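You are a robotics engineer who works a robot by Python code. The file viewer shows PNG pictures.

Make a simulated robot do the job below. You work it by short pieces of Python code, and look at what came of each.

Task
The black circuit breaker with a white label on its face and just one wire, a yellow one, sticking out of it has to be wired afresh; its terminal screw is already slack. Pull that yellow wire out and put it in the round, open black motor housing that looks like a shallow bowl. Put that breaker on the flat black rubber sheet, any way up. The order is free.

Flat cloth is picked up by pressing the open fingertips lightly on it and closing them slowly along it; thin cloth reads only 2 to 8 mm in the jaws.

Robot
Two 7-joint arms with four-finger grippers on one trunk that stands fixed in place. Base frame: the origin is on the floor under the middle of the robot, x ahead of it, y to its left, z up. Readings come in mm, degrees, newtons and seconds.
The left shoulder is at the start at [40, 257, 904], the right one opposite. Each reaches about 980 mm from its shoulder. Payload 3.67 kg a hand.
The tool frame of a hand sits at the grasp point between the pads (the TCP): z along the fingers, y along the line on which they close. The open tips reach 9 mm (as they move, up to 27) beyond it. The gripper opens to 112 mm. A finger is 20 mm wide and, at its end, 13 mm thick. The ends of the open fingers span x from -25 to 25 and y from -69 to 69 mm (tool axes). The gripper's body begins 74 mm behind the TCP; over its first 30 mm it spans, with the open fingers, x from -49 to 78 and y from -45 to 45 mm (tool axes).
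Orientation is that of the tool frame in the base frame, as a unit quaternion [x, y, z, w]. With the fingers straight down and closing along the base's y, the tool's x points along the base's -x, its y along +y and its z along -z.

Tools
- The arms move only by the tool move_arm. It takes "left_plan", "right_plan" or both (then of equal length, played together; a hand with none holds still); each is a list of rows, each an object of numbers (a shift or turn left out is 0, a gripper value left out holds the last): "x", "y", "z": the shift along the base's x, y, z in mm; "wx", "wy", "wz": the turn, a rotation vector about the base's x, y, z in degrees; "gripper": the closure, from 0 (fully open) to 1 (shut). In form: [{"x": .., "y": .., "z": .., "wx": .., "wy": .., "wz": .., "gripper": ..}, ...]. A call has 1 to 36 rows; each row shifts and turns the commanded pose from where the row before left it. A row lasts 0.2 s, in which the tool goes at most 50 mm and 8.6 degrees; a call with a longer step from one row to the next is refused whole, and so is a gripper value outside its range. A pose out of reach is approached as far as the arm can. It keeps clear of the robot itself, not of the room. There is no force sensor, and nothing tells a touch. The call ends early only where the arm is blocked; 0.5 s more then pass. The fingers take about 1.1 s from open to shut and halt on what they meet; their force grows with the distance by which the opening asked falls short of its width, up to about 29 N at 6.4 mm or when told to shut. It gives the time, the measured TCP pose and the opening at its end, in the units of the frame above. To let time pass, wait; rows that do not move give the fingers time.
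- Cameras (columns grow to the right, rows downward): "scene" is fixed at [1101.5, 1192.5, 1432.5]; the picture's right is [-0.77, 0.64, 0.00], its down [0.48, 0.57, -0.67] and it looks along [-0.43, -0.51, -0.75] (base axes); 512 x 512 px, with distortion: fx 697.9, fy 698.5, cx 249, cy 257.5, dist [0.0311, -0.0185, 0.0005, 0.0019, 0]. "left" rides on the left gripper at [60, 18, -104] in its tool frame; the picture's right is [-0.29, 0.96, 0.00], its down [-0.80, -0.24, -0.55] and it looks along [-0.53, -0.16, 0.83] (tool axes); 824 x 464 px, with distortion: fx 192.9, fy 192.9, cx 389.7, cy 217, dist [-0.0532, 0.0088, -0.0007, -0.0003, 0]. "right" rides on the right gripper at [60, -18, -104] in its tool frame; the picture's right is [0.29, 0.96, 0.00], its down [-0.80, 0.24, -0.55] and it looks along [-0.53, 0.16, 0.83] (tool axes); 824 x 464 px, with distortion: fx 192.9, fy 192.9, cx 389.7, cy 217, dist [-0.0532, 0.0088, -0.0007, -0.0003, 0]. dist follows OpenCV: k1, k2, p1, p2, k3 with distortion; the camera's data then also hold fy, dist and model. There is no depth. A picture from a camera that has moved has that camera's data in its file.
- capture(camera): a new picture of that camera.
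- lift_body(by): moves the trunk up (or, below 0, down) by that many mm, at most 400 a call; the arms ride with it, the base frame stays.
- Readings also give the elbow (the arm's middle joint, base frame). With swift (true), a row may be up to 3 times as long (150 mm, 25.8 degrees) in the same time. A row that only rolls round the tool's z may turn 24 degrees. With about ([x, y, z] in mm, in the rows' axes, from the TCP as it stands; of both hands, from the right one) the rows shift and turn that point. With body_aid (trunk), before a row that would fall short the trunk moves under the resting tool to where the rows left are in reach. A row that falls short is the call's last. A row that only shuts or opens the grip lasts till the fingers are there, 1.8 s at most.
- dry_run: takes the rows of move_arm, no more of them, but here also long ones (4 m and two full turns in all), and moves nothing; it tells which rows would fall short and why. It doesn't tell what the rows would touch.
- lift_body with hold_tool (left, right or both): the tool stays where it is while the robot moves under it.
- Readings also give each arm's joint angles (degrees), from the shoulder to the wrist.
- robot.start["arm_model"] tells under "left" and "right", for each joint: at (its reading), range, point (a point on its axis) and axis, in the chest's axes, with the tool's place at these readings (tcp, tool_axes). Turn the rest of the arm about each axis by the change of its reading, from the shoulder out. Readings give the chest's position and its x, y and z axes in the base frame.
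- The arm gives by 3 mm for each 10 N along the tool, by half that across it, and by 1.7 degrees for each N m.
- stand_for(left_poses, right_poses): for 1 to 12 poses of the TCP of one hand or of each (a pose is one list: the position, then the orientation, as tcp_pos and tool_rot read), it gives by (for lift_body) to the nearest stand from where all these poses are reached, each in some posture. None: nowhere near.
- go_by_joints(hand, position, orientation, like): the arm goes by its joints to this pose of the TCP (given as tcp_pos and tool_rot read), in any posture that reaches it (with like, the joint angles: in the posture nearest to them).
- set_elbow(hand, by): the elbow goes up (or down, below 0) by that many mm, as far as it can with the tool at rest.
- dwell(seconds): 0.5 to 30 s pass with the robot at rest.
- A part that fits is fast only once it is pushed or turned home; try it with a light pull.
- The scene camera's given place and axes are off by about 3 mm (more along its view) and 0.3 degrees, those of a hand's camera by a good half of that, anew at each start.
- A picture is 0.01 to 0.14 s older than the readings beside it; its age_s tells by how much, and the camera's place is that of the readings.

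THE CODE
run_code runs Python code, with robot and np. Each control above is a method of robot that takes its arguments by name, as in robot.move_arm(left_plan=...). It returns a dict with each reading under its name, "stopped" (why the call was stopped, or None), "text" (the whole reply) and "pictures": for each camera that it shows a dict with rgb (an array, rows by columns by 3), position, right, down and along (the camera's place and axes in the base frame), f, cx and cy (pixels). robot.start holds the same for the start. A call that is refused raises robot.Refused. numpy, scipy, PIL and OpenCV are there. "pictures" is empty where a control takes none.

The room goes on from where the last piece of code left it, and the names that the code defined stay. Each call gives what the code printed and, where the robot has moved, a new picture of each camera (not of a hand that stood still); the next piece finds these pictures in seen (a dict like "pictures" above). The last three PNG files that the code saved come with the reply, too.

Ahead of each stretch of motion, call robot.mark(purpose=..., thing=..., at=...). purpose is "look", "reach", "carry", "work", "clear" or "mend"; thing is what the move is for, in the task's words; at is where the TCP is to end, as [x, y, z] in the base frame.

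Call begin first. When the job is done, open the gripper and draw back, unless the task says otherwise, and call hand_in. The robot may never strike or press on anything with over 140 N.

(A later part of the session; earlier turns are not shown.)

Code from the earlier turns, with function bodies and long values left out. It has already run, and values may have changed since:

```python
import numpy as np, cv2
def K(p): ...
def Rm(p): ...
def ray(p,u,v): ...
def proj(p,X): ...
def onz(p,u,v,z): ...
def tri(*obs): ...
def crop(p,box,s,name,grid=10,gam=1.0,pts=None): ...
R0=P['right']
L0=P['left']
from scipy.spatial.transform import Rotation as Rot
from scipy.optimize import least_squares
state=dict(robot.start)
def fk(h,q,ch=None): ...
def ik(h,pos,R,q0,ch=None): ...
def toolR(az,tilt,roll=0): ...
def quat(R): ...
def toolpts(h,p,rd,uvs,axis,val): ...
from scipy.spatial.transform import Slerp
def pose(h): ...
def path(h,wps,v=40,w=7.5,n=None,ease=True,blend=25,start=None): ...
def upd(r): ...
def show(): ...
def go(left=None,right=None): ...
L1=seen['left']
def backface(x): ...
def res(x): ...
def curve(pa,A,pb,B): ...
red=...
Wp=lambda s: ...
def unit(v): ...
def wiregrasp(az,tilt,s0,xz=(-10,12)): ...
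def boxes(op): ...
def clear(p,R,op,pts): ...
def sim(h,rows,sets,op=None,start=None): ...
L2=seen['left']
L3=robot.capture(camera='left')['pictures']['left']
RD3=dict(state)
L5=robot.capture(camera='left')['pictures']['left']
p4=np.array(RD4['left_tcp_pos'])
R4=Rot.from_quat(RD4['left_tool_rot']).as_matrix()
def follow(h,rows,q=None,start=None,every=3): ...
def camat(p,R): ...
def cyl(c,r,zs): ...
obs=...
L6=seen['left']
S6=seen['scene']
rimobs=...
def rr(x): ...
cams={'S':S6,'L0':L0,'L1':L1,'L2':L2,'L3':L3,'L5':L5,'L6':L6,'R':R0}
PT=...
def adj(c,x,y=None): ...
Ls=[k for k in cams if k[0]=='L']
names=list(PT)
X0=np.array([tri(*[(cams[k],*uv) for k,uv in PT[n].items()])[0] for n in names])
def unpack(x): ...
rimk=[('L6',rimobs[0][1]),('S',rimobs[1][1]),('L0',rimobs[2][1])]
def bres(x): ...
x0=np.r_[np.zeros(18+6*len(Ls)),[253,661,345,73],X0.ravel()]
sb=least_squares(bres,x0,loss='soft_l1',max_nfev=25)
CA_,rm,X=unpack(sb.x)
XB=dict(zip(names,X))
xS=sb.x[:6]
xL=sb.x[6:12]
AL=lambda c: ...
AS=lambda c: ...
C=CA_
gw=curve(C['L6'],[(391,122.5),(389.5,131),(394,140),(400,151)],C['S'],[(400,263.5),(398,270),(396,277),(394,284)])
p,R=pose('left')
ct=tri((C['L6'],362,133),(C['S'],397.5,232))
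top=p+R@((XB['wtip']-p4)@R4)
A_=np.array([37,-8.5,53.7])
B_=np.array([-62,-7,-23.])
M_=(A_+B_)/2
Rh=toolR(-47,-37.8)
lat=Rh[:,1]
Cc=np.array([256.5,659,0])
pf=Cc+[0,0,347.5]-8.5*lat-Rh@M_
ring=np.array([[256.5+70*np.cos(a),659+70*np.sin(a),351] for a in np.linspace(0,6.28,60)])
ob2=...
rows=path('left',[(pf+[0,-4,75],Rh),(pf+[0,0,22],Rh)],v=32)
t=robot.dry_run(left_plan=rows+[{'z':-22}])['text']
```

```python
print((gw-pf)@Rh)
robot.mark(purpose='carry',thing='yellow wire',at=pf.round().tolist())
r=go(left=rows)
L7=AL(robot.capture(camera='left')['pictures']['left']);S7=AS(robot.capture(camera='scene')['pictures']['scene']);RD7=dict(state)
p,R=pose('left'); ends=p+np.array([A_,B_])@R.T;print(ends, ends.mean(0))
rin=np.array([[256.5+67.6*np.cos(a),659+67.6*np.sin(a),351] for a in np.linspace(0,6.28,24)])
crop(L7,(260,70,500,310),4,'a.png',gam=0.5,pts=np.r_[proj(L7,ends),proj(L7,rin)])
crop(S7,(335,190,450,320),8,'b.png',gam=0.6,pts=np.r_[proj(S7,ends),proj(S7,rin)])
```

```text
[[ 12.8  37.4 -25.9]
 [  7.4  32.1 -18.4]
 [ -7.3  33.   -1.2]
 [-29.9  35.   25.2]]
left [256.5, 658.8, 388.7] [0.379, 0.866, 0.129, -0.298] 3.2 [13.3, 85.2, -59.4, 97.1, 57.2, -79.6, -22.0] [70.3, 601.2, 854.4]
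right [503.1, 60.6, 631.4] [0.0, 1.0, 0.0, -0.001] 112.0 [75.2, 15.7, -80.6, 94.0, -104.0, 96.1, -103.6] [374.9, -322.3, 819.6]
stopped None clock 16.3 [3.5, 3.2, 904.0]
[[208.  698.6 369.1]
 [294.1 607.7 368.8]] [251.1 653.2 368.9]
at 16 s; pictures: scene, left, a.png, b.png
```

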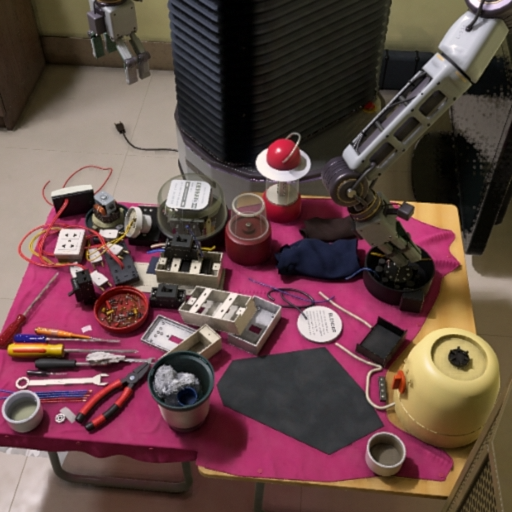

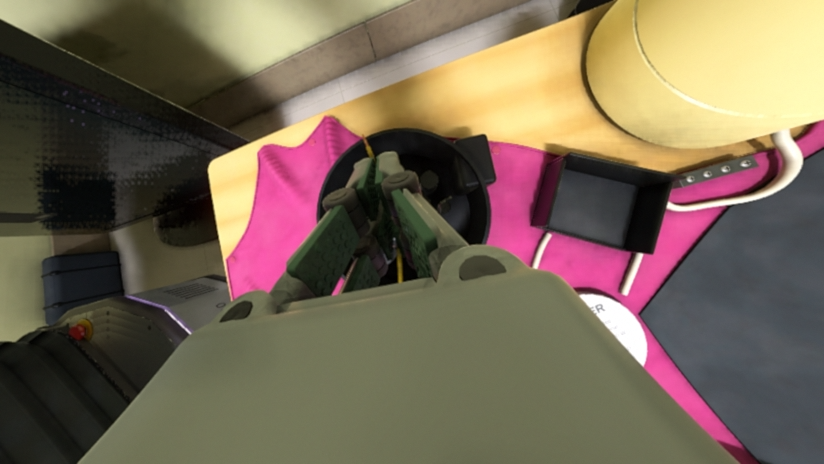

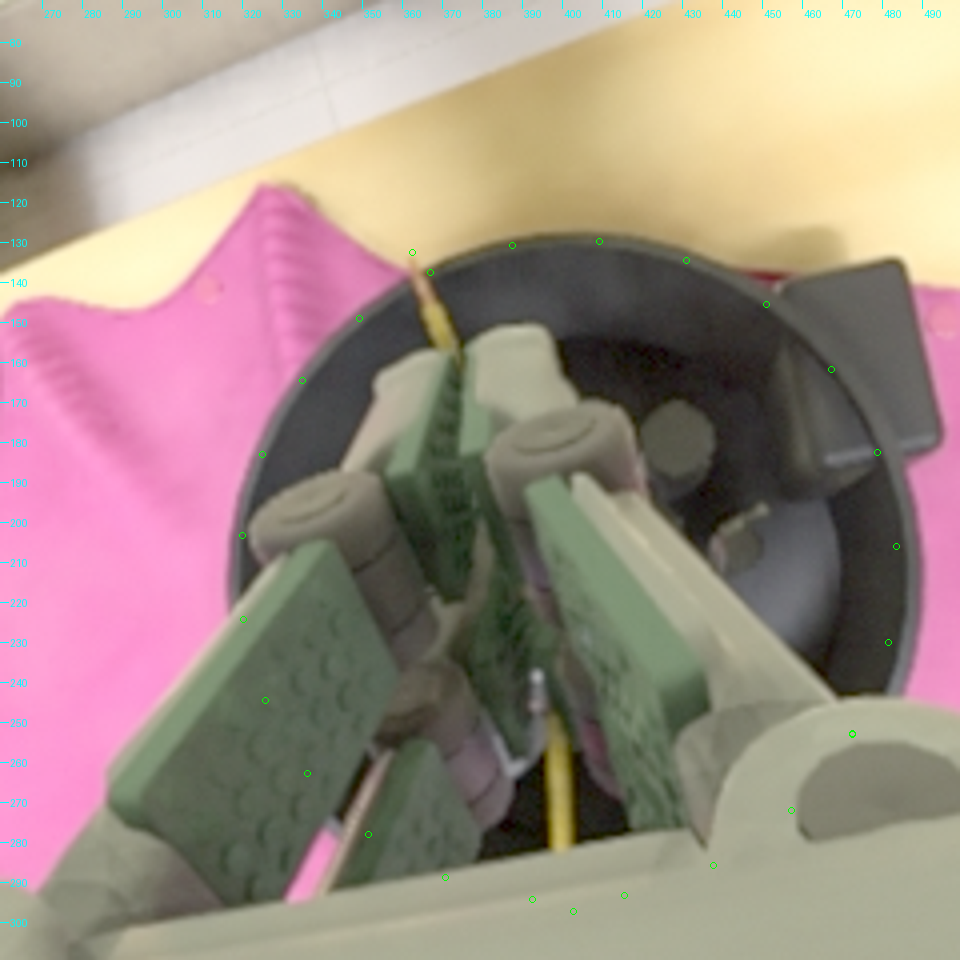

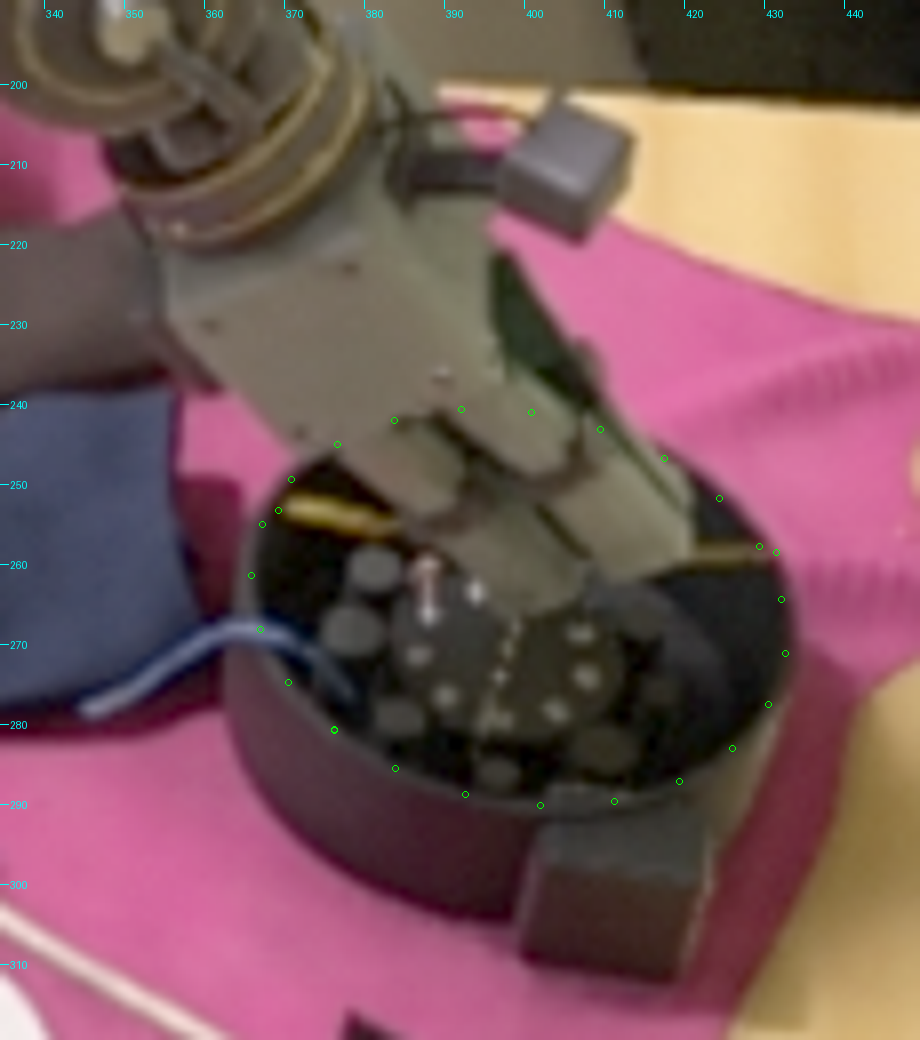

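```python
r=go(left=[{'z':-5,'x':-0.2,'y':0.2},{'z':-8},{'z':-6},{'z':-3}])
L8=AL(robot.capture(camera='left')['pictures']['left']);S8=AS(robot.capture(camera='scene')['pictures']['scene']);RD8=dict(state)
p,R=pose('left'); ends=p+np.array([A_,B_])@R.T;print(ends, np.linalg.norm(ends[:,:2]-Cc[:2],axis=1), p+R@np.array([-25,0,27]))
crop(L8,(260,70,520,310),4,'a.png',gam=0.5,pts=np.r_[proj(L8,ends),proj(L8,rin)])
crop(S8,(335,190,450,320),8,'b.png',gam=0.6,pts=np.r_[proj(S8,ends)])
```

```text
left [255.5, 659.0, 367.2] [0.379, 0.867, 0.128, -0.297] 3.2 [12.9, 82.2, -59.8, 94.0, 55.6, -78.7, -22.2] [73.4, 601.2, 835.6]
right [503.1, 60.7, 631.3] [0.0, 1.0, 0.0, -0.001] 112.0 [75.2, 15.7, -80.6, 94.0, -104.0, 96.1, -103.6] [374.9, -322.3, 819.6]
stopped None clock 17.4 [3.5, 3.2, 904.0]
[[207.  698.7 347.4]
 [293.2 607.9 347.5]] [63.5 62.9] [257.6 656.5 330.5]
at 17 s; pictures: scene, left, a.png, b.png
```

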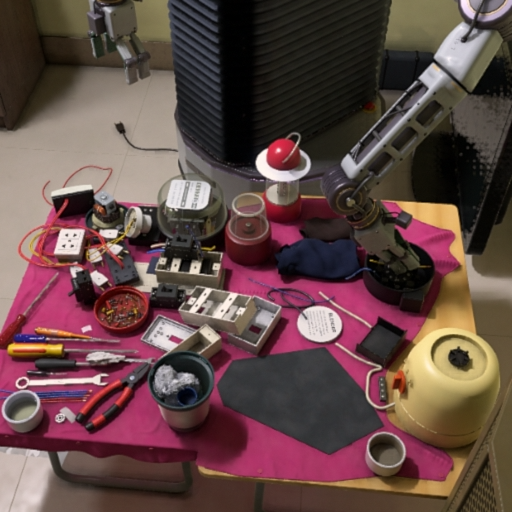

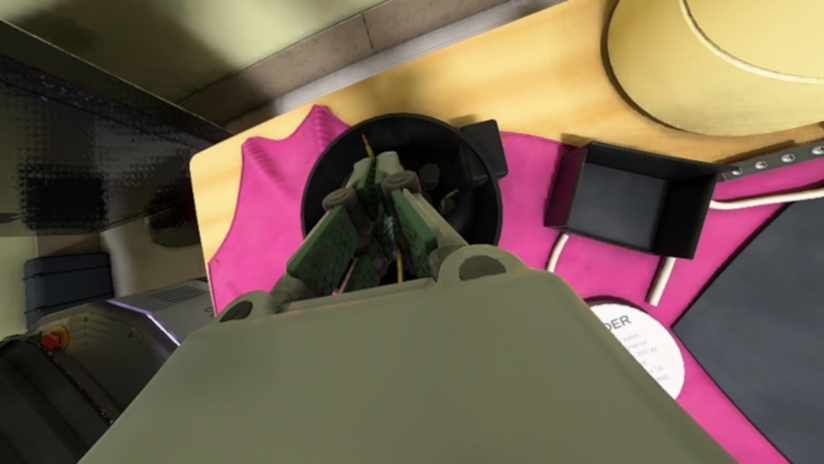

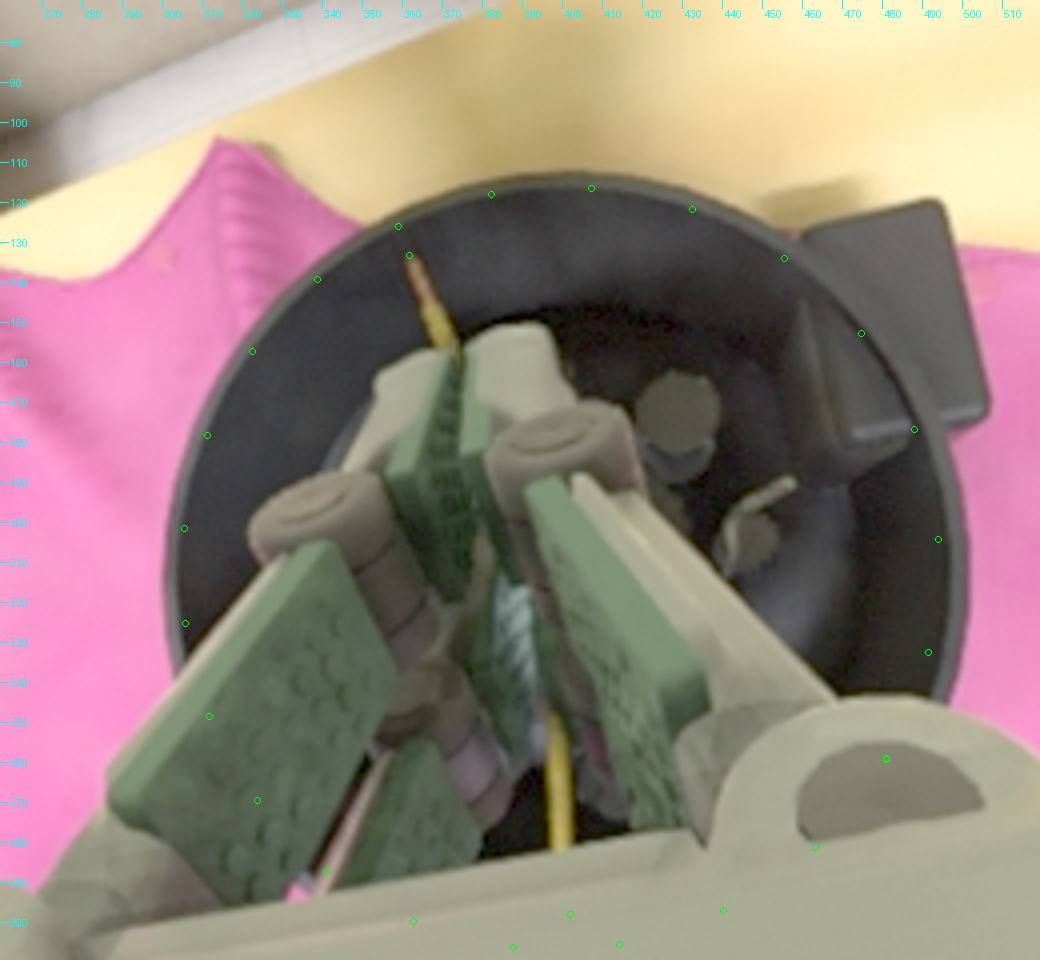

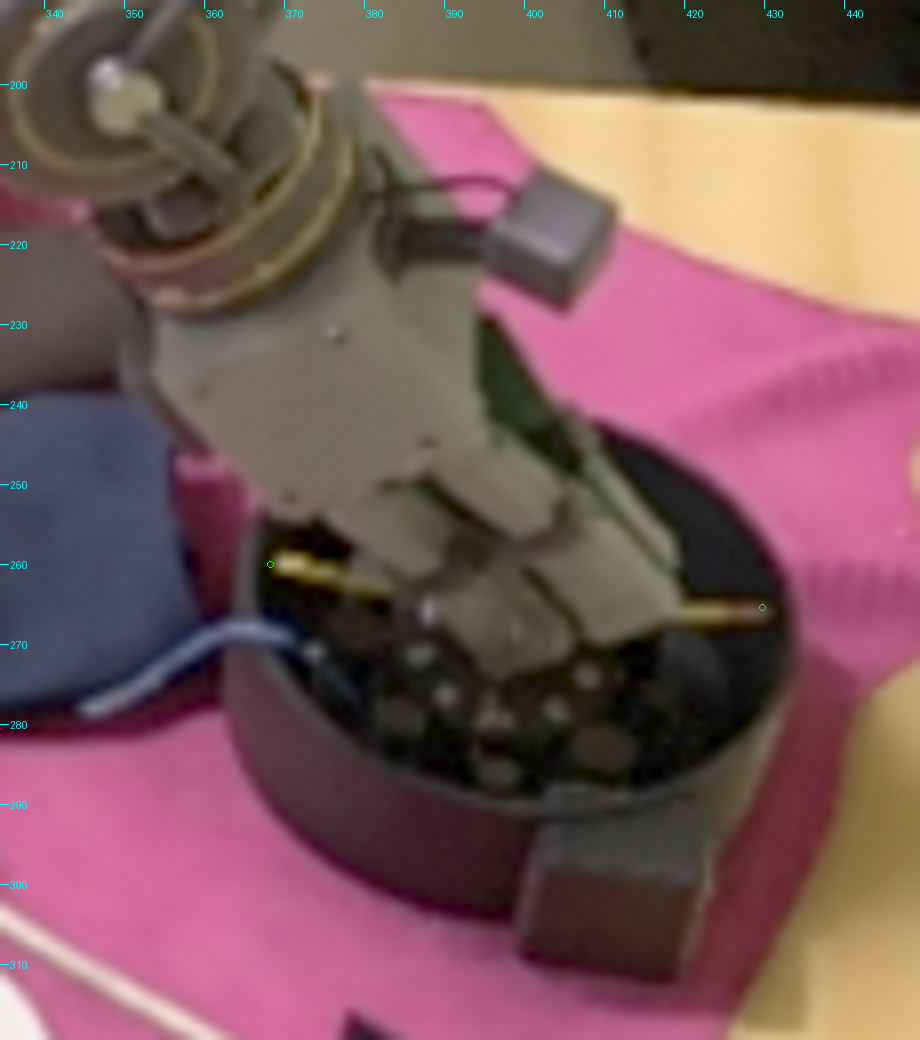

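```python
robot.mark(purpose='clear',thing='yellow wire',at=p.round().tolist())
r=go(left=[{'gripper':0.87}])
L9=AL(robot.capture(camera='left')['pictures']['left']);S9=AS(robot.capture(camera='scene')['pictures']['scene'])
crop(L9,(260,70,520,310),4,'a.png',gam=0.5)
crop(S9,(335,190,450,320),8,'b.png',gam=0.6)
```

```text
left [255.2, 658.7, 367.4] [0.381, 0.866, 0.129, -0.297] 14.7 [12.9, 82.2, -59.8, 94.1, 55.6, -78.7, -22.2] [73.4, 601.2, 835.6]
right [503.1, 60.7, 631.3] [0.0, 1.0, 0.0, -0.001] 112.0 [75.2, 15.7, -80.6, 94.0, -104.0, 96.1, -103.6] [374.9, -322.3, 819.6]
stopped None clock 18.0 [3.5, 3.2, 904.0]
at 18 s; pictures: scene, left, a.png, b.png
```

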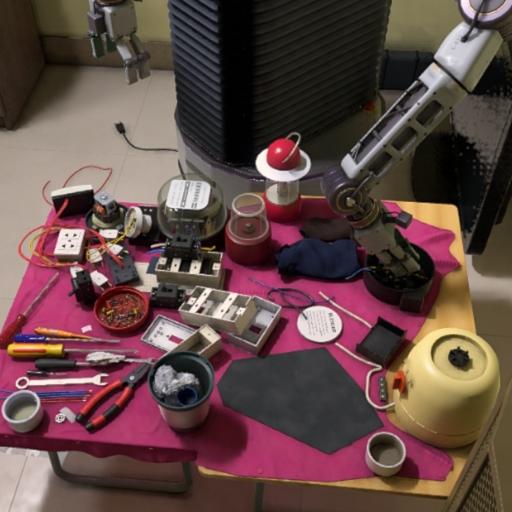

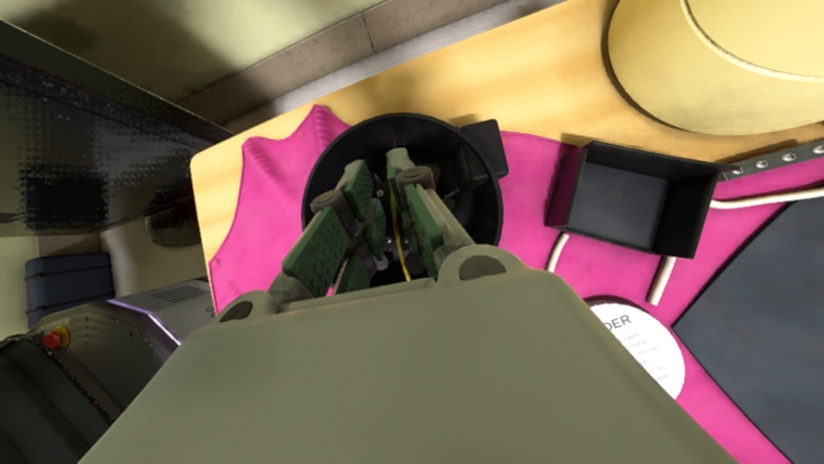

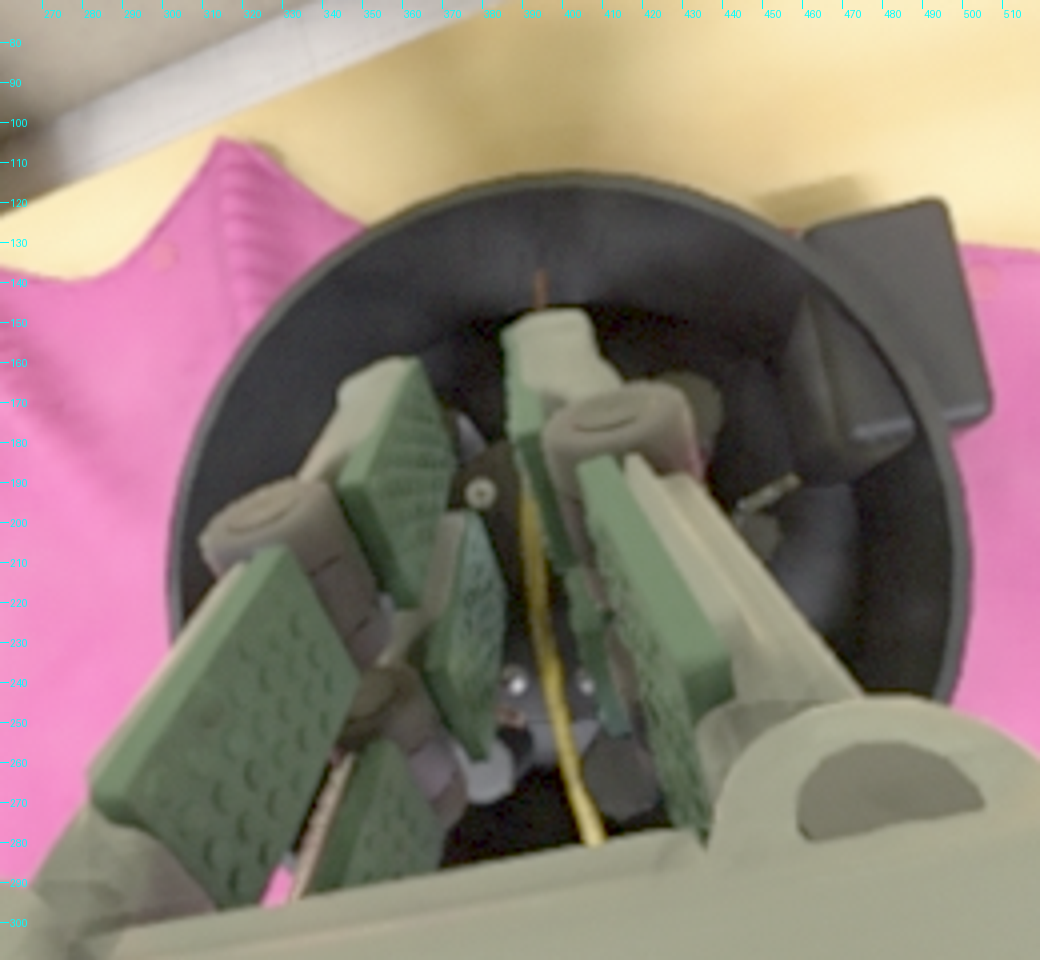

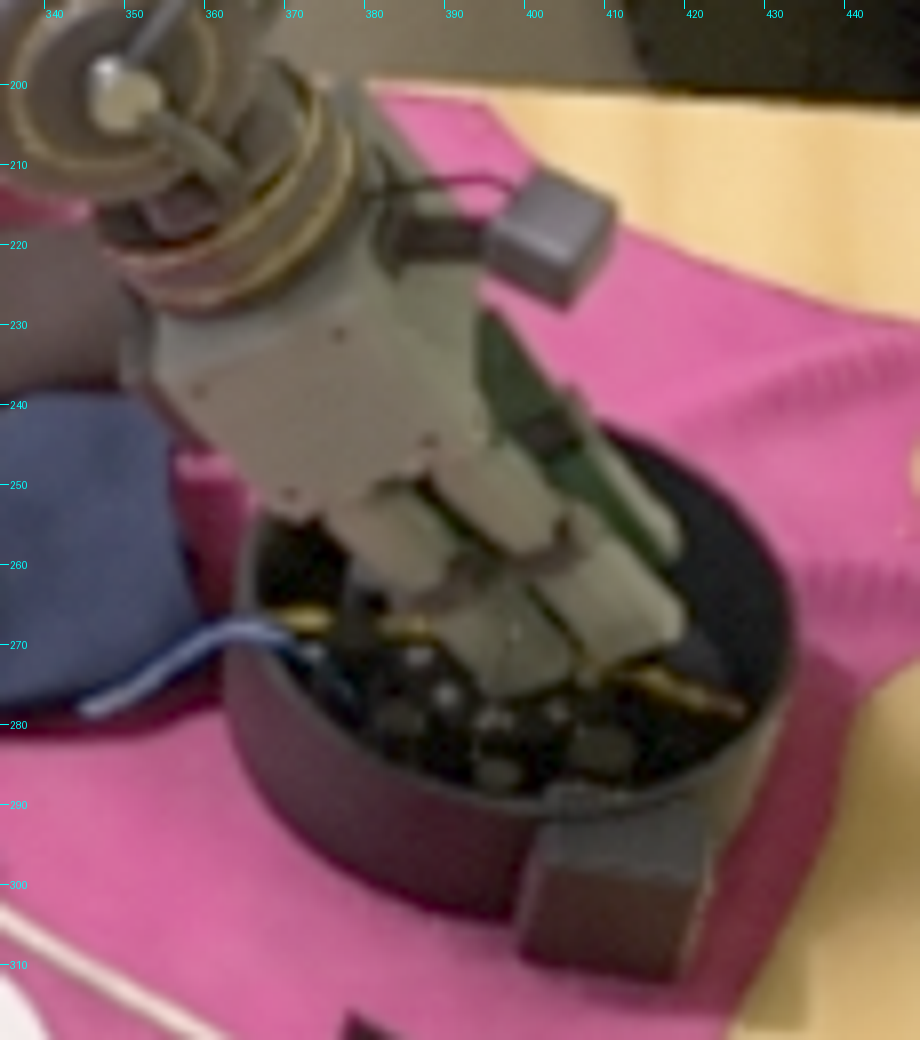

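```python
dobs=[(C['S'],[(93.5,308),(148,304),(124,285.5),(118,328),(101,292),(141,321)]),(C['L1'],[(374,70),(381,84),(392,92.5),(410,96),(428,94)]),(C['L3'],[(339,5),(334,32),(322,58),(305,77)])]
sd=least_squares(lambda x:[np.linalg.norm(onz(c,u,v,x[2])[:2]-x[:2])-x[3] for c,U in dobs for u,v in U],[747,368,325,55]);print(sd.x,sd.fun)
dish=np.array([[sd.x[0]+sd.x[3]*np.cos(a),sd.x[1]+sd.x[3]*np.sin(a),sd.x[2]] for a in np.linspace(0,6.28,90)])
bc=np.mean([XB[k] for k in ('c1','c2','c3','c4')],0);print(bc)
azb=-17.8;nb=np.array([np.cos(np.radians(azb)),np.sin(np.radians(azb)),0]);wb=np.array([-nb[1],nb[0],0])
BR=np.array([bc+nb*i*13+wb*j*15.7+[0,0,z] for i in (-1,0,1) for j in (-1,0,1) for z in (0,-20,-40,-68)])
Rb=toolR(azb,36); pb=bc-5*nb+[0,0,-4]; preb=pb+Rb@np.array([-12,0,-72])
blue=np.array([582,377,462.])
ob3={'blue':blue,'jar':cyl((438,393),45,(400,445)),'lantern':obs['lantern'],'brk':BR,'dish':dish,'grey':gw,'red':red+[0,3,7]}
p,R=pose('left')
Rmid=Slerp([0,1],Rot.from_matrix([R,Rb]))([0.5]).as_matrix()[0]
rowsA=path('left',[(p+[0,0,75],R,None)],v=25)
rowsAll=path('left',[(p+[0,0,105],R,None),((460,525,540),Rmid,0.45),((670,335,520),Rb,0.45),(preb,Rb,0.45)],v=42,blend=30)
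sim('left',rowsAll,ob3)
rowsB=path('left',[(pb,Rb,0.5)],v=22,start=(preb,Rb))
sim('left',rowsB,ob3,op=62,start=(preb,Rb))
print(pb,preb,robot.dry_run(left_plan=rowsAll+rowsB)['text'])
```

```text
[746.1 365.8 324.7  54.5] [ 0.5 -1.2 -0.6 -1.1  4.2  2.2 -1.   0.1 -0.3 -1.7  0.2 -0.5  0.2 -0.2 -1. ]
[778.1 286.4 370.4]
[255. 659. 379.] 15 {'blue': 250, 'jar': 133, 'lantern': 104, 'brk': 462, 'dish': 394, 'grey': 0, 'red': 445}
[255. 659. 408.] 15 {'blue': 263, 'jar': 150, 'lantern': 114, 'brk': 474, 'dish': 410, 'grey': 12, 'red': 461}
[256. 658. 447.] 15 {'blue': 284, 'jar': 170, 'lantern': 130, 'brk': 494, 'dish': 433, 'grey': 23, 'red': 485}
[270. 649. 475.] 33 {'blue': 298, 'jar': 178, 'lantern': 137, 'brk': 506, 'dish': 439, 'grey': 46, 'red': 495}
[300. 629. 487.] 51 {'blue': 292, 'jar': 163, 'lantern': 138, 'brk': 502, 'dish': 428, 'grey': 77, 'red': 487}
[332. 608. 498.] 62 {'blue': 276, 'jar': 146, 'lantern': 135, 'brk': 487, 'dish': 410, 'grey': 104, 'red': 467}
[365. 587. 509.] 62 {'blue': 252, 'jar': 132, 'lantern': 135, 'brk': 465, 'dish': 395, 'grey': 133, 'red': 446}
[397. 566. 519.] 62 {'blue': 229, 'jar': 103, 'lantern': 135, 'brk': 445, 'dish': 366, 'grey': 167, 'red': 421}
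[430. 545. 530.] 62 {'blue': 203, 'jar': 82, 'lantern': 136, 'brk': 416, 'dish': 338, 'grey': 203, 'red': 387}
[461. 522. 537.] 62 {'blue': 163, 'jar': 75, 'lantern': 137, 'brk': 379, 'dish': 311, 'grey': 239, 'red': 354}
[492. 496. 537.] 62 {'blue': 123, 'jar': 70, 'lantern': 138, 'brk': 341, 'dish': 280, 'grey': 270, 'red': 319}
[521. 470. 534.] 62 {'blue': 85, 'jar': 62, 'lantern': 145, 'brk': 303, 'dish': 252, 'grey': 283, 'red': 286}
[551. 443. 531.] 62 {'blue': 56, 'jar': 65, 'lantern': 155, 'brk': 267, 'dish': 228, 'grey': 301, 'red': 253}
[581. 416. 529.] 62 {'blue': 42, 'jar': 84, 'lantern': 161, 'brk': 234, 'dish': 210, 'grey': 322, 'red': 225}
[610. 389. 526.] 62 {'blue': 32, 'jar': 109, 'lantern': 164, 'brk': 205, 'dish': 193, 'grey': 347, 'red': 202}
[640. 362. 523.] 62 {'blue': 62, 'jar': 102, 'lantern': 169, 'brk': 180, 'dish': 173, 'grey': 374, 'red': 179}
[669. 338. 515.] 62 {'blue': 62, 'jar': 104, 'lantern': 176, 'brk': 155, 'dish': 156, 'grey': 392, 'red': 154}
[694. 323. 491.] 62 {'blue': 33, 'jar': 111, 'lantern': 192, 'brk': 119, 'dish': 132, 'grey': 408, 'red': 123}
[718. 310. 461.] 62 {'blue': 26, 'jar': 115, 'lantern': 212, 'brk': 80, 'dish': 104, 'grey': 423, 'red': 91}
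[735. 302. 441.] 62 {'blue': 29, 'jar': 119, 'lantern': 215, 'brk': 53, 'dish': 84, 'grey': 435, 'red': 73}
[742. 298. 432.] 62 {'blue': 30, 'jar': 123, 'lantern': 218, 'brk': 42, 'dish': 75, 'grey': 441, 'red': 67}
[745. 297. 427.] 56 {'blue': 29, 'jar': 124, 'lantern': 217, 'brk': 36, 'dish': 69, 'grey': 442, 'red': 65}
[750. 295. 415.] 56 {'blue': 28, 'jar': 126, 'lantern': 218, 'brk': 24, 'dish': 57, 'grey': 445, 'red': 60}
[758. 293. 399.] 56 {'blue': 34, 'jar': 132, 'lantern': 219, 'brk': 13, 'dish': 40, 'grey': 450, 'red': 56}
[766. 290. 383.] 56 {'blue': 47, 'jar': 139, 'lantern': 222, 'brk': 12, 'dish': 23, 'grey': 455, 'red': 52}
[771. 289. 371.] 56 {'blue': 58, 'jar': 146, 'lantern': 225, 'brk': 12, 'dish': 12, 'grey': 457, 'red': 46}
[773. 288. 366.] 56 {'blue': 63, 'jar': 149, 'lantern': 227, 'brk': 10, 'dish': 7, 'grey': 457, 'red': 45}
[773.3 287.9 366.4] [742.2 297.9 431.7] every row is in reach
at 18 s; pictures: scene
```

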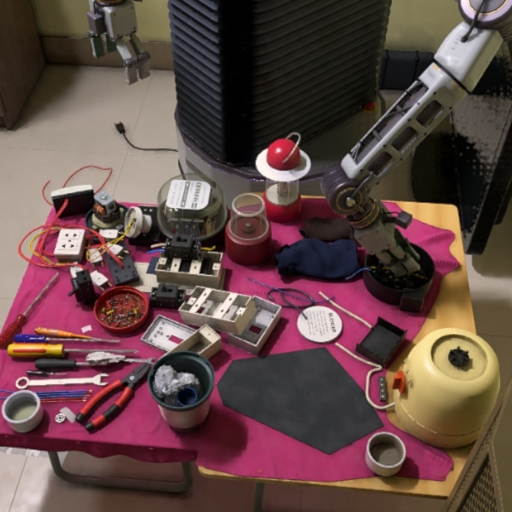

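```python
p,R=pose('left')
rowsAll=path('left',[(p+[0,0,105],R,None),((460,525,545),Rmid,0.48),((680,332,532),Rb,0.48),(preb,Rb,0.48)],v=42,blend=30)
print(rowsAll[:5])
t=robot.dry_run(left_plan=rowsAll)['text'];print(t); assert 'every row' in t
robot.mark(purpose='clear',thing='yellow wire',at=(p+[0,0,80]).round().tolist())
r=go(left=rowsAll[:3])
assert r['stopped'] is None
L10=robot.capture(camera='left')['pictures']['left']
robot.mark(purpose='reach',thing='black circuit breaker',at=pb.round().tolist())
rows=path('left',[((460,525,545),Rmid,0.48),((680,332,532),Rb,0.48),(preb,Rb,0.48)],v=42,blend=35)
for x in rows[:2]: x.pop('gripper')
sim('left',rows,ob3)
r=go(left=rows)
L11=AL(robot.capture(camera='left')['pictures']['left']);S11=AS(robot.capture(camera='scene')['pictures']['scene']);RD11=dict(state)
cs=np.array([XB[k] for k in ('c1','c2','c3','c4')])
crop(L11,(290,60,490,260),5,'a.png',gam=0.6,pts=proj(L11,cs))
crop(S11,(335,210,450,320),8,'b.png',gam=0.6)
```

```text
[{'x': 0.0, 'y': 0.0, 'z': 12.252, 'wx': 0.0, 'wy': 0.0, 'wz': 0.0}, {'x': 0.0, 'y': 0.0, 'z': 28.589, 'wx': 0.0, 'wy': 0.0, 'wz': 0.0}, {'x': 0.596, 'y': -0.389, 'z': 40.31, 'wx': 0.0, 'wy': 0.0, 'wz': 0.0}, {'x': 15.027, 'y': -9.81, 'z': 27.448, 'wx': -1.375, 'wy': -2.158, 'wz': 0.876, 'gripper': 0.48}, {'x': 31.228, 'y': -20.387, 'z': 13.009, 'wx': -3.206, 'wy': -5.03, 'wz': 2.041, 'gripper': 0.48}]
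every row is in reach
left [255.9, 657.3, 448.8] [0.381, 0.866, 0.13, -0.296] 14.7 [14.0, 93.2, -57.5, 104.8, 61.8, -81.2, -22.3] [60.5, 608.7, 905.4]
right [503.2, 60.5, 631.3] [0.0, 1.0, 0.0, -0.001] 112.0 [75.2, 15.6, -80.6, 94.0, -104.0, 96.1, -103.6] [374.9, -322.3, 819.6]
stopped None clock 19.1 [3.4, 3.0, 904.0]
[265. 651. 453.] 15 {'blue': 287, 'jar': 168, 'lantern': 131, 'brk': 495, 'dish': 430, 'grey': 28, 'red': 486}
[287. 637. 463.] 15 {'blue': 288, 'jar': 160, 'lantern': 131, 'brk': 497, 'dish': 425, 'grey': 48, 'red': 481}
[318. 617. 478.] 33 {'blue': 277, 'jar': 144, 'lantern': 132, 'brk': 487, 'dish': 410, 'grey': 78, 'red': 469}
[349. 597. 493.] 51 {'blue': 260, 'jar': 133, 'lantern': 133, 'brk': 471, 'dish': 395, 'grey': 109, 'red': 451}
[380. 577. 507.] 58 {'blue': 238, 'jar': 116, 'lantern': 135, 'brk': 452, 'dish': 379, 'grey': 144, 'red': 433}
[411. 557. 522.] 58 {'blue': 219, 'jar': 92, 'lantern': 136, 'brk': 435, 'dish': 352, 'grey': 181, 'red': 405}
[442. 536. 536.] 58 {'blue': 187, 'jar': 81, 'lantern': 139, 'brk': 402, 'dish': 328, 'grey': 219, 'red': 375}
[473. 513. 543.] 58 {'blue': 150, 'jar': 79, 'lantern': 139, 'brk': 367, 'dish': 302, 'grey': 255, 'red': 344}
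[503. 487. 542.] 58 {'blue': 112, 'jar': 73, 'lantern': 144, 'brk': 330, 'dish': 273, 'grey': 280, 'red': 311}
[533. 461. 541.] 58 {'blue': 78, 'jar': 70, 'lantern': 154, 'brk': 293, 'dish': 248, 'grey': 295, 'red': 279}
[563. 435. 539.] 58 {'blue': 58, 'jar': 78, 'lantern': 164, 'brk': 259, 'dish': 227, 'grey': 314, 'red': 249}
[593. 409. 537.] 58 {'blue': 44, 'jar': 101, 'lantern': 168, 'brk': 229, 'dish': 212, 'grey': 337, 'red': 224}
[623. 382. 535.] 58 {'blue': 47, 'jar': 118, 'lantern': 174, 'brk': 202, 'dish': 195, 'grey': 363, 'red': 204}
[653. 356. 534.] 58 {'blue': 79, 'jar': 116, 'lantern': 182, 'brk': 181, 'dish': 180, 'grey': 390, 'red': 182}
[680. 334. 523.] 58 {'blue': 66, 'jar': 118, 'lantern': 188, 'brk': 155, 'dish': 164, 'grey': 405, 'red': 158}
[702. 320. 497.] 58 {'blue': 40, 'jar': 121, 'lantern': 200, 'brk': 118, 'dish': 138, 'grey': 417, 'red': 127}
[722. 309. 464.] 58 {'blue': 31, 'jar': 120, 'lantern': 216, 'brk': 79, 'dish': 107, 'grey': 427, 'red': 94}
[736. 301. 441.] 58 {'blue': 30, 'jar': 121, 'lantern': 217, 'brk': 53, 'dish': 84, 'grey': 436, 'red': 75}
[742. 298. 432.] 58 {'blue': 30, 'jar': 123, 'lantern': 218, 'brk': 41, 'dish': 74, 'grey': 441, 'red': 68}
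left [742.9, 297.5, 431.7] [0.148, 0.94, -0.051, 0.303] 58.6 [40.4, 38.9, -50.6, 71.1, 51.7, -45.3, 5.1] [243.3, 459.7, 698.7]
right [503.1, 60.6, 631.4] [0.0, 1.0, 0.0, -0.001] 112.0 [75.4, 15.6, -80.5, 94.1, -103.9, 96.3, -103.4] [377.4, -322.0, 823.1]
stopped None clock 23.3 [5.1, -0.1, 902.8]
at 23 s; pictures: scene, left, a.png, b.png
```

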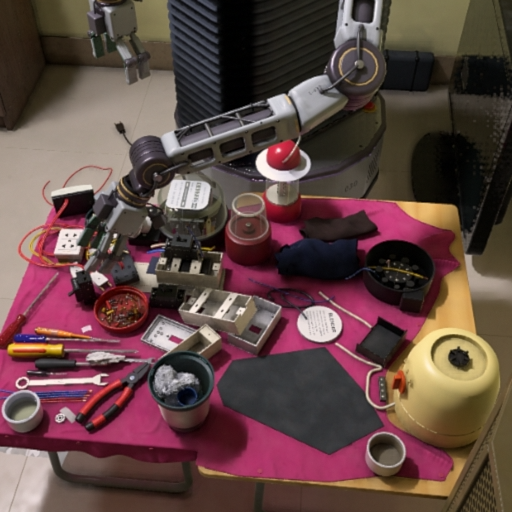

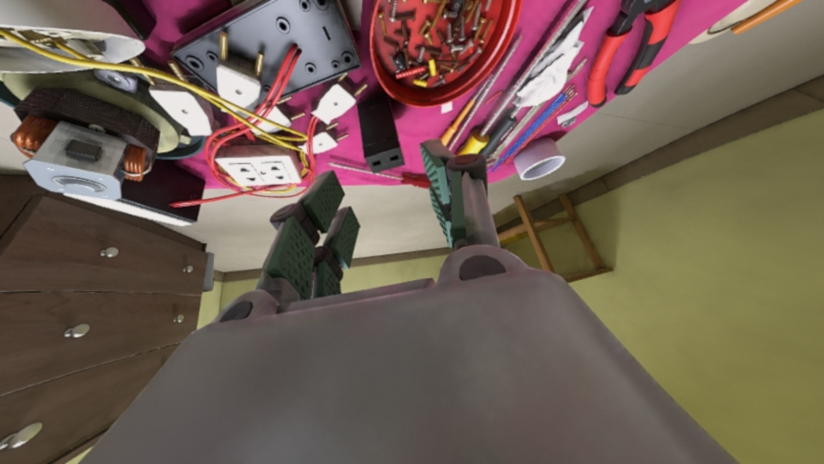

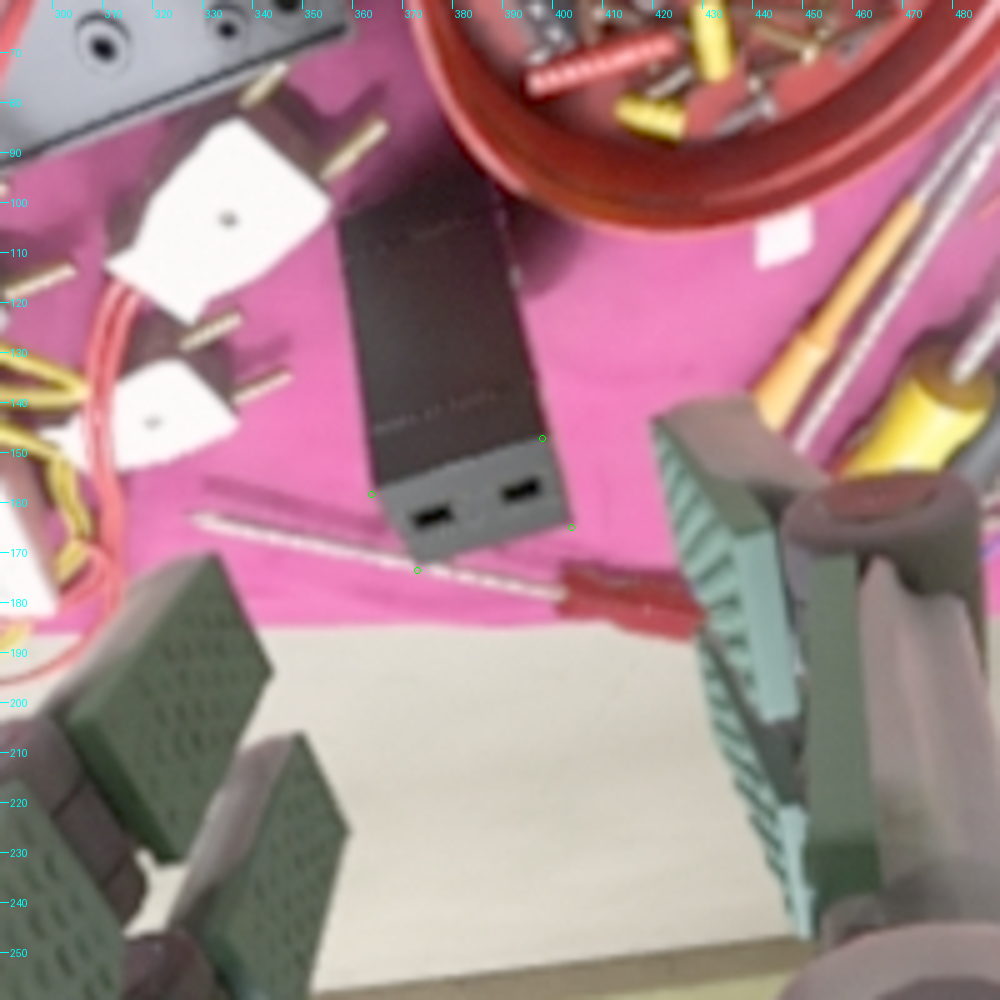

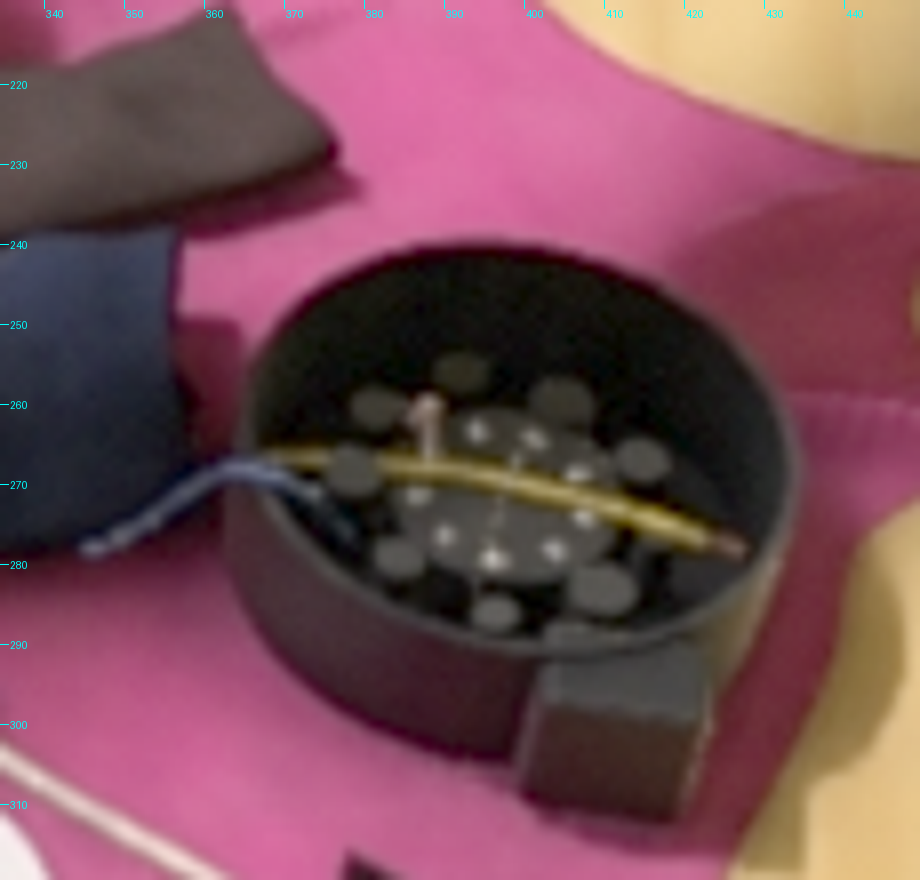

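```python
rows=path('left',[(pb,Rb,0.54)],v=22)
r=go(left=rows)
L12=AL(robot.capture(camera='left')['pictures']['left']);S12=AS(robot.capture(camera='scene')['pictures']['scene']);RD12=dict(state)
crop(L12,(290,60,490,280),4.5,'a.png',gam=0.6,pts=proj(L12,cs))
crop(S12,(50,215,170,335),8,'b.png',gam=0.7)
```

```text
left [773.4, 288.5, 365.8] [0.146, 0.94, -0.048, 0.303] 51.6 [43.2, 27.9, -51.5, 51.0, 54.1, -37.7, -4.6] [276.0, 400.1, 684.6]
right [503.1, 60.6, 631.4] [0.0, 1.0, 0.0, -0.001] 112.0 [75.4, 15.6, -80.6, 94.1, -103.9, 96.3, -103.3] [377.4, -322.0, 823.1]
stopped None clock 25.0 [5.3, -0.2, 902.8]
at 25 s; pictures: scene, left, a.png, b.png
```

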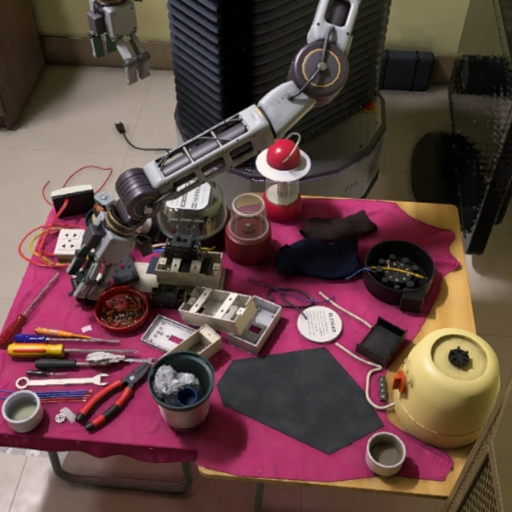

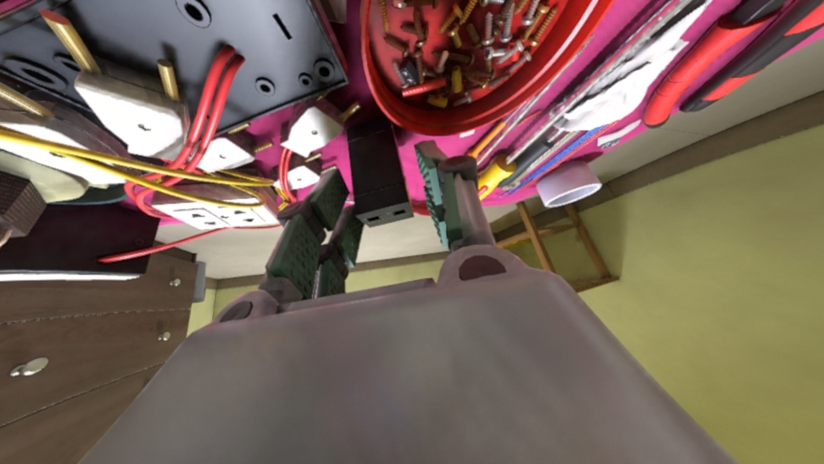

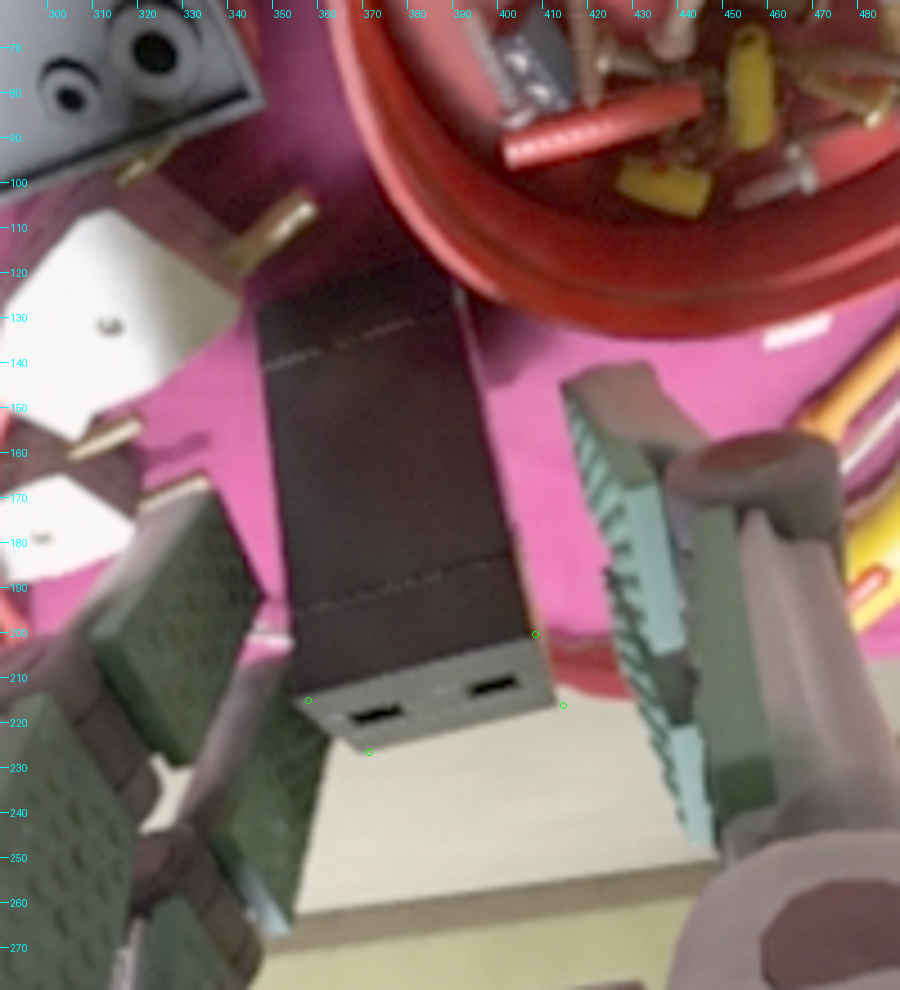

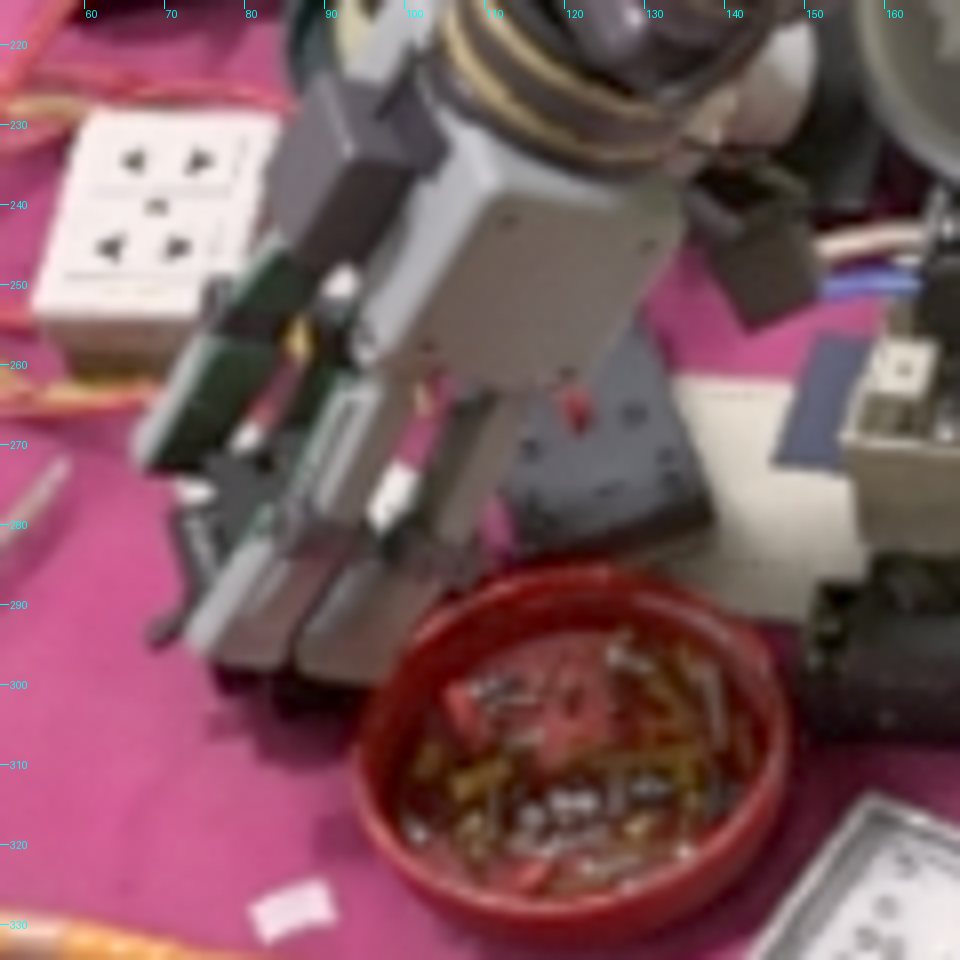

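```python
d=-1.2*wb
r=go(left=[{'x':d[0],'y':d[1],'gripper':0.62},{'gripper':0.85}])
L13=AL(robot.capture(camera='left')['pictures']['left']);RD13=dict(state)
crop(L13,(290,60,490,280),4.5,'a.png',gam=0.6,pts=proj(L13,cs))
p,R=pose('left')
place=np.array([592,722,p[2]+1.5]); Rp=toolR(25,36)
dark=cyl(onz(C['S'],181,378,400),55,(350,405)); print('pot',onz(C['S'],181,378,400), tri((C['S'],181,378),(C['L0'],448,252)))
Rmid=Slerp([0,1],Rot.from_matrix([R,Rp]))([0.6]).as_matrix()[0]
rows=path('left',[(p+[-8,0,110],R),((700,400,545),Slerp([0,1],Rot.from_matrix([R,Rp]))([0.2]).as_matrix()[0]),((620,640,500),Rp),(place+[0,0,70],Rp),(place+[0,0,25],Rp)],v=40,blend=30)
ob4={'blue':blue,'pot':dark,'jar':ob3['jar'],'blender':obs['blender']}
sim('left',rows,ob4)
print(robot.dry_run(left_plan=rows+[{'z':-25}])['text'])
follow('left',rows)
```

```text
left [773.5, 287.6, 365.9] [0.146, 0.941, -0.048, 0.302] 33.3 [43.2, 27.9, -51.5, 51.1, 54.0, -37.7, -4.4] [272.2, 398.5, 684.6]
right [503.2, 60.6, 631.3] [0.0, 1.0, 0.0, -0.001] 112.0 [75.4, 15.6, -80.5, 94.1, -103.9, 96.3, -103.4] [377.4, -322.0, 823.1]
stopped None clock 25.6 [5.3, -0.2, 902.8]
pot [775.9 619.1 400. ] (array([781.1, 629.9, 417.5]), [1.0, 1.0])
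[773. 288. 378.] 33 {'blue': 56, 'pot': 218, 'jar': 148, 'blender': 450}
[771. 288. 405.] 33 {'blue': 48, 'pot': 219, 'jar': 147, 'blender': 457}
[768. 288. 444.] 33 {'blue': 61, 'pot': 224, 'jar': 154, 'blender': 462}
[760. 297. 477.] 33 {'blue': 71, 'pot': 227, 'jar': 161, 'blender': 454}
[745. 323. 498.] 33 {'blue': 65, 'pot': 214, 'jar': 156, 'blender': 432}
[727. 353. 516.] 33 {'blue': 65, 'pot': 201, 'jar': 148, 'blender': 406}
[710. 383. 534.] 33 {'blue': 81, 'pot': 187, 'jar': 143, 'blender': 383}
[695. 416. 541.] 33 {'blue': 97, 'pot': 169, 'jar': 140, 'blender': 357}
[683. 452. 535.] 33 {'blue': 103, 'pot': 147, 'jar': 132, 'blender': 328}
[670. 489. 528.] 33 {'blue': 109, 'pot': 130, 'jar': 130, 'blender': 299}
[658. 526. 521.] 33 {'blue': 126, 'pot': 117, 'jar': 132, 'blender': 269}
[646. 562. 515.] 33 {'blue': 150, 'pot': 112, 'jar': 140, 'blender': 239}
[634. 599. 508.] 33 {'blue': 173, 'pot': 107, 'jar': 153, 'blender': 210}
[622. 634. 498.] 33 {'blue': 197, 'pot': 103, 'jar': 166, 'blender': 183}
[611. 666. 480.] 33 {'blue': 222, 'pot': 98, 'jar': 183, 'blender': 148}
[601. 696. 457.] 33 {'blue': 248, 'pot': 102, 'jar': 201, 'blender': 115}
[594. 718. 429.] 33 {'blue': 266, 'pot': 109, 'jar': 210, 'blender': 93}
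[592. 722. 404.] 33 {'blue': 267, 'pot': 112, 'jar': 203, 'blender': 88}
[592. 722. 392.] 33 {'blue': 266, 'pot': 113, 'jar': 199, 'blender': 88}
every row is in reach
0 [773. 288. 378.] [ 44.  28. -51.  52.  54. -39.  -4.] 0.0 0.0
3 [760. 297. 477.] [ 44.  38. -50.  71.  52. -50.   5.] 0.0 0.0
6 [710. 383. 534.] [ 39.  53. -45.  86.  54. -54.  13.] 0.0 0.0
9 [670. 489. 528.] [ 31.  63. -41.  89.  53. -50.  26.] 0.0 0.0
12 [634. 599. 508.] [ 25.  70. -39.  85.  51. -46.  38.] 0.0 0.0
15 [601. 696. 457.] [ 22.  70. -39.  72.  56. -37.  33.] 0.0 0.0
18 [592. 722. 392.] [ 22.  63. -41.  60.  60. -30.  23.] 0.0 0.0
at 26 s; pictures: scene, left, a.png
```

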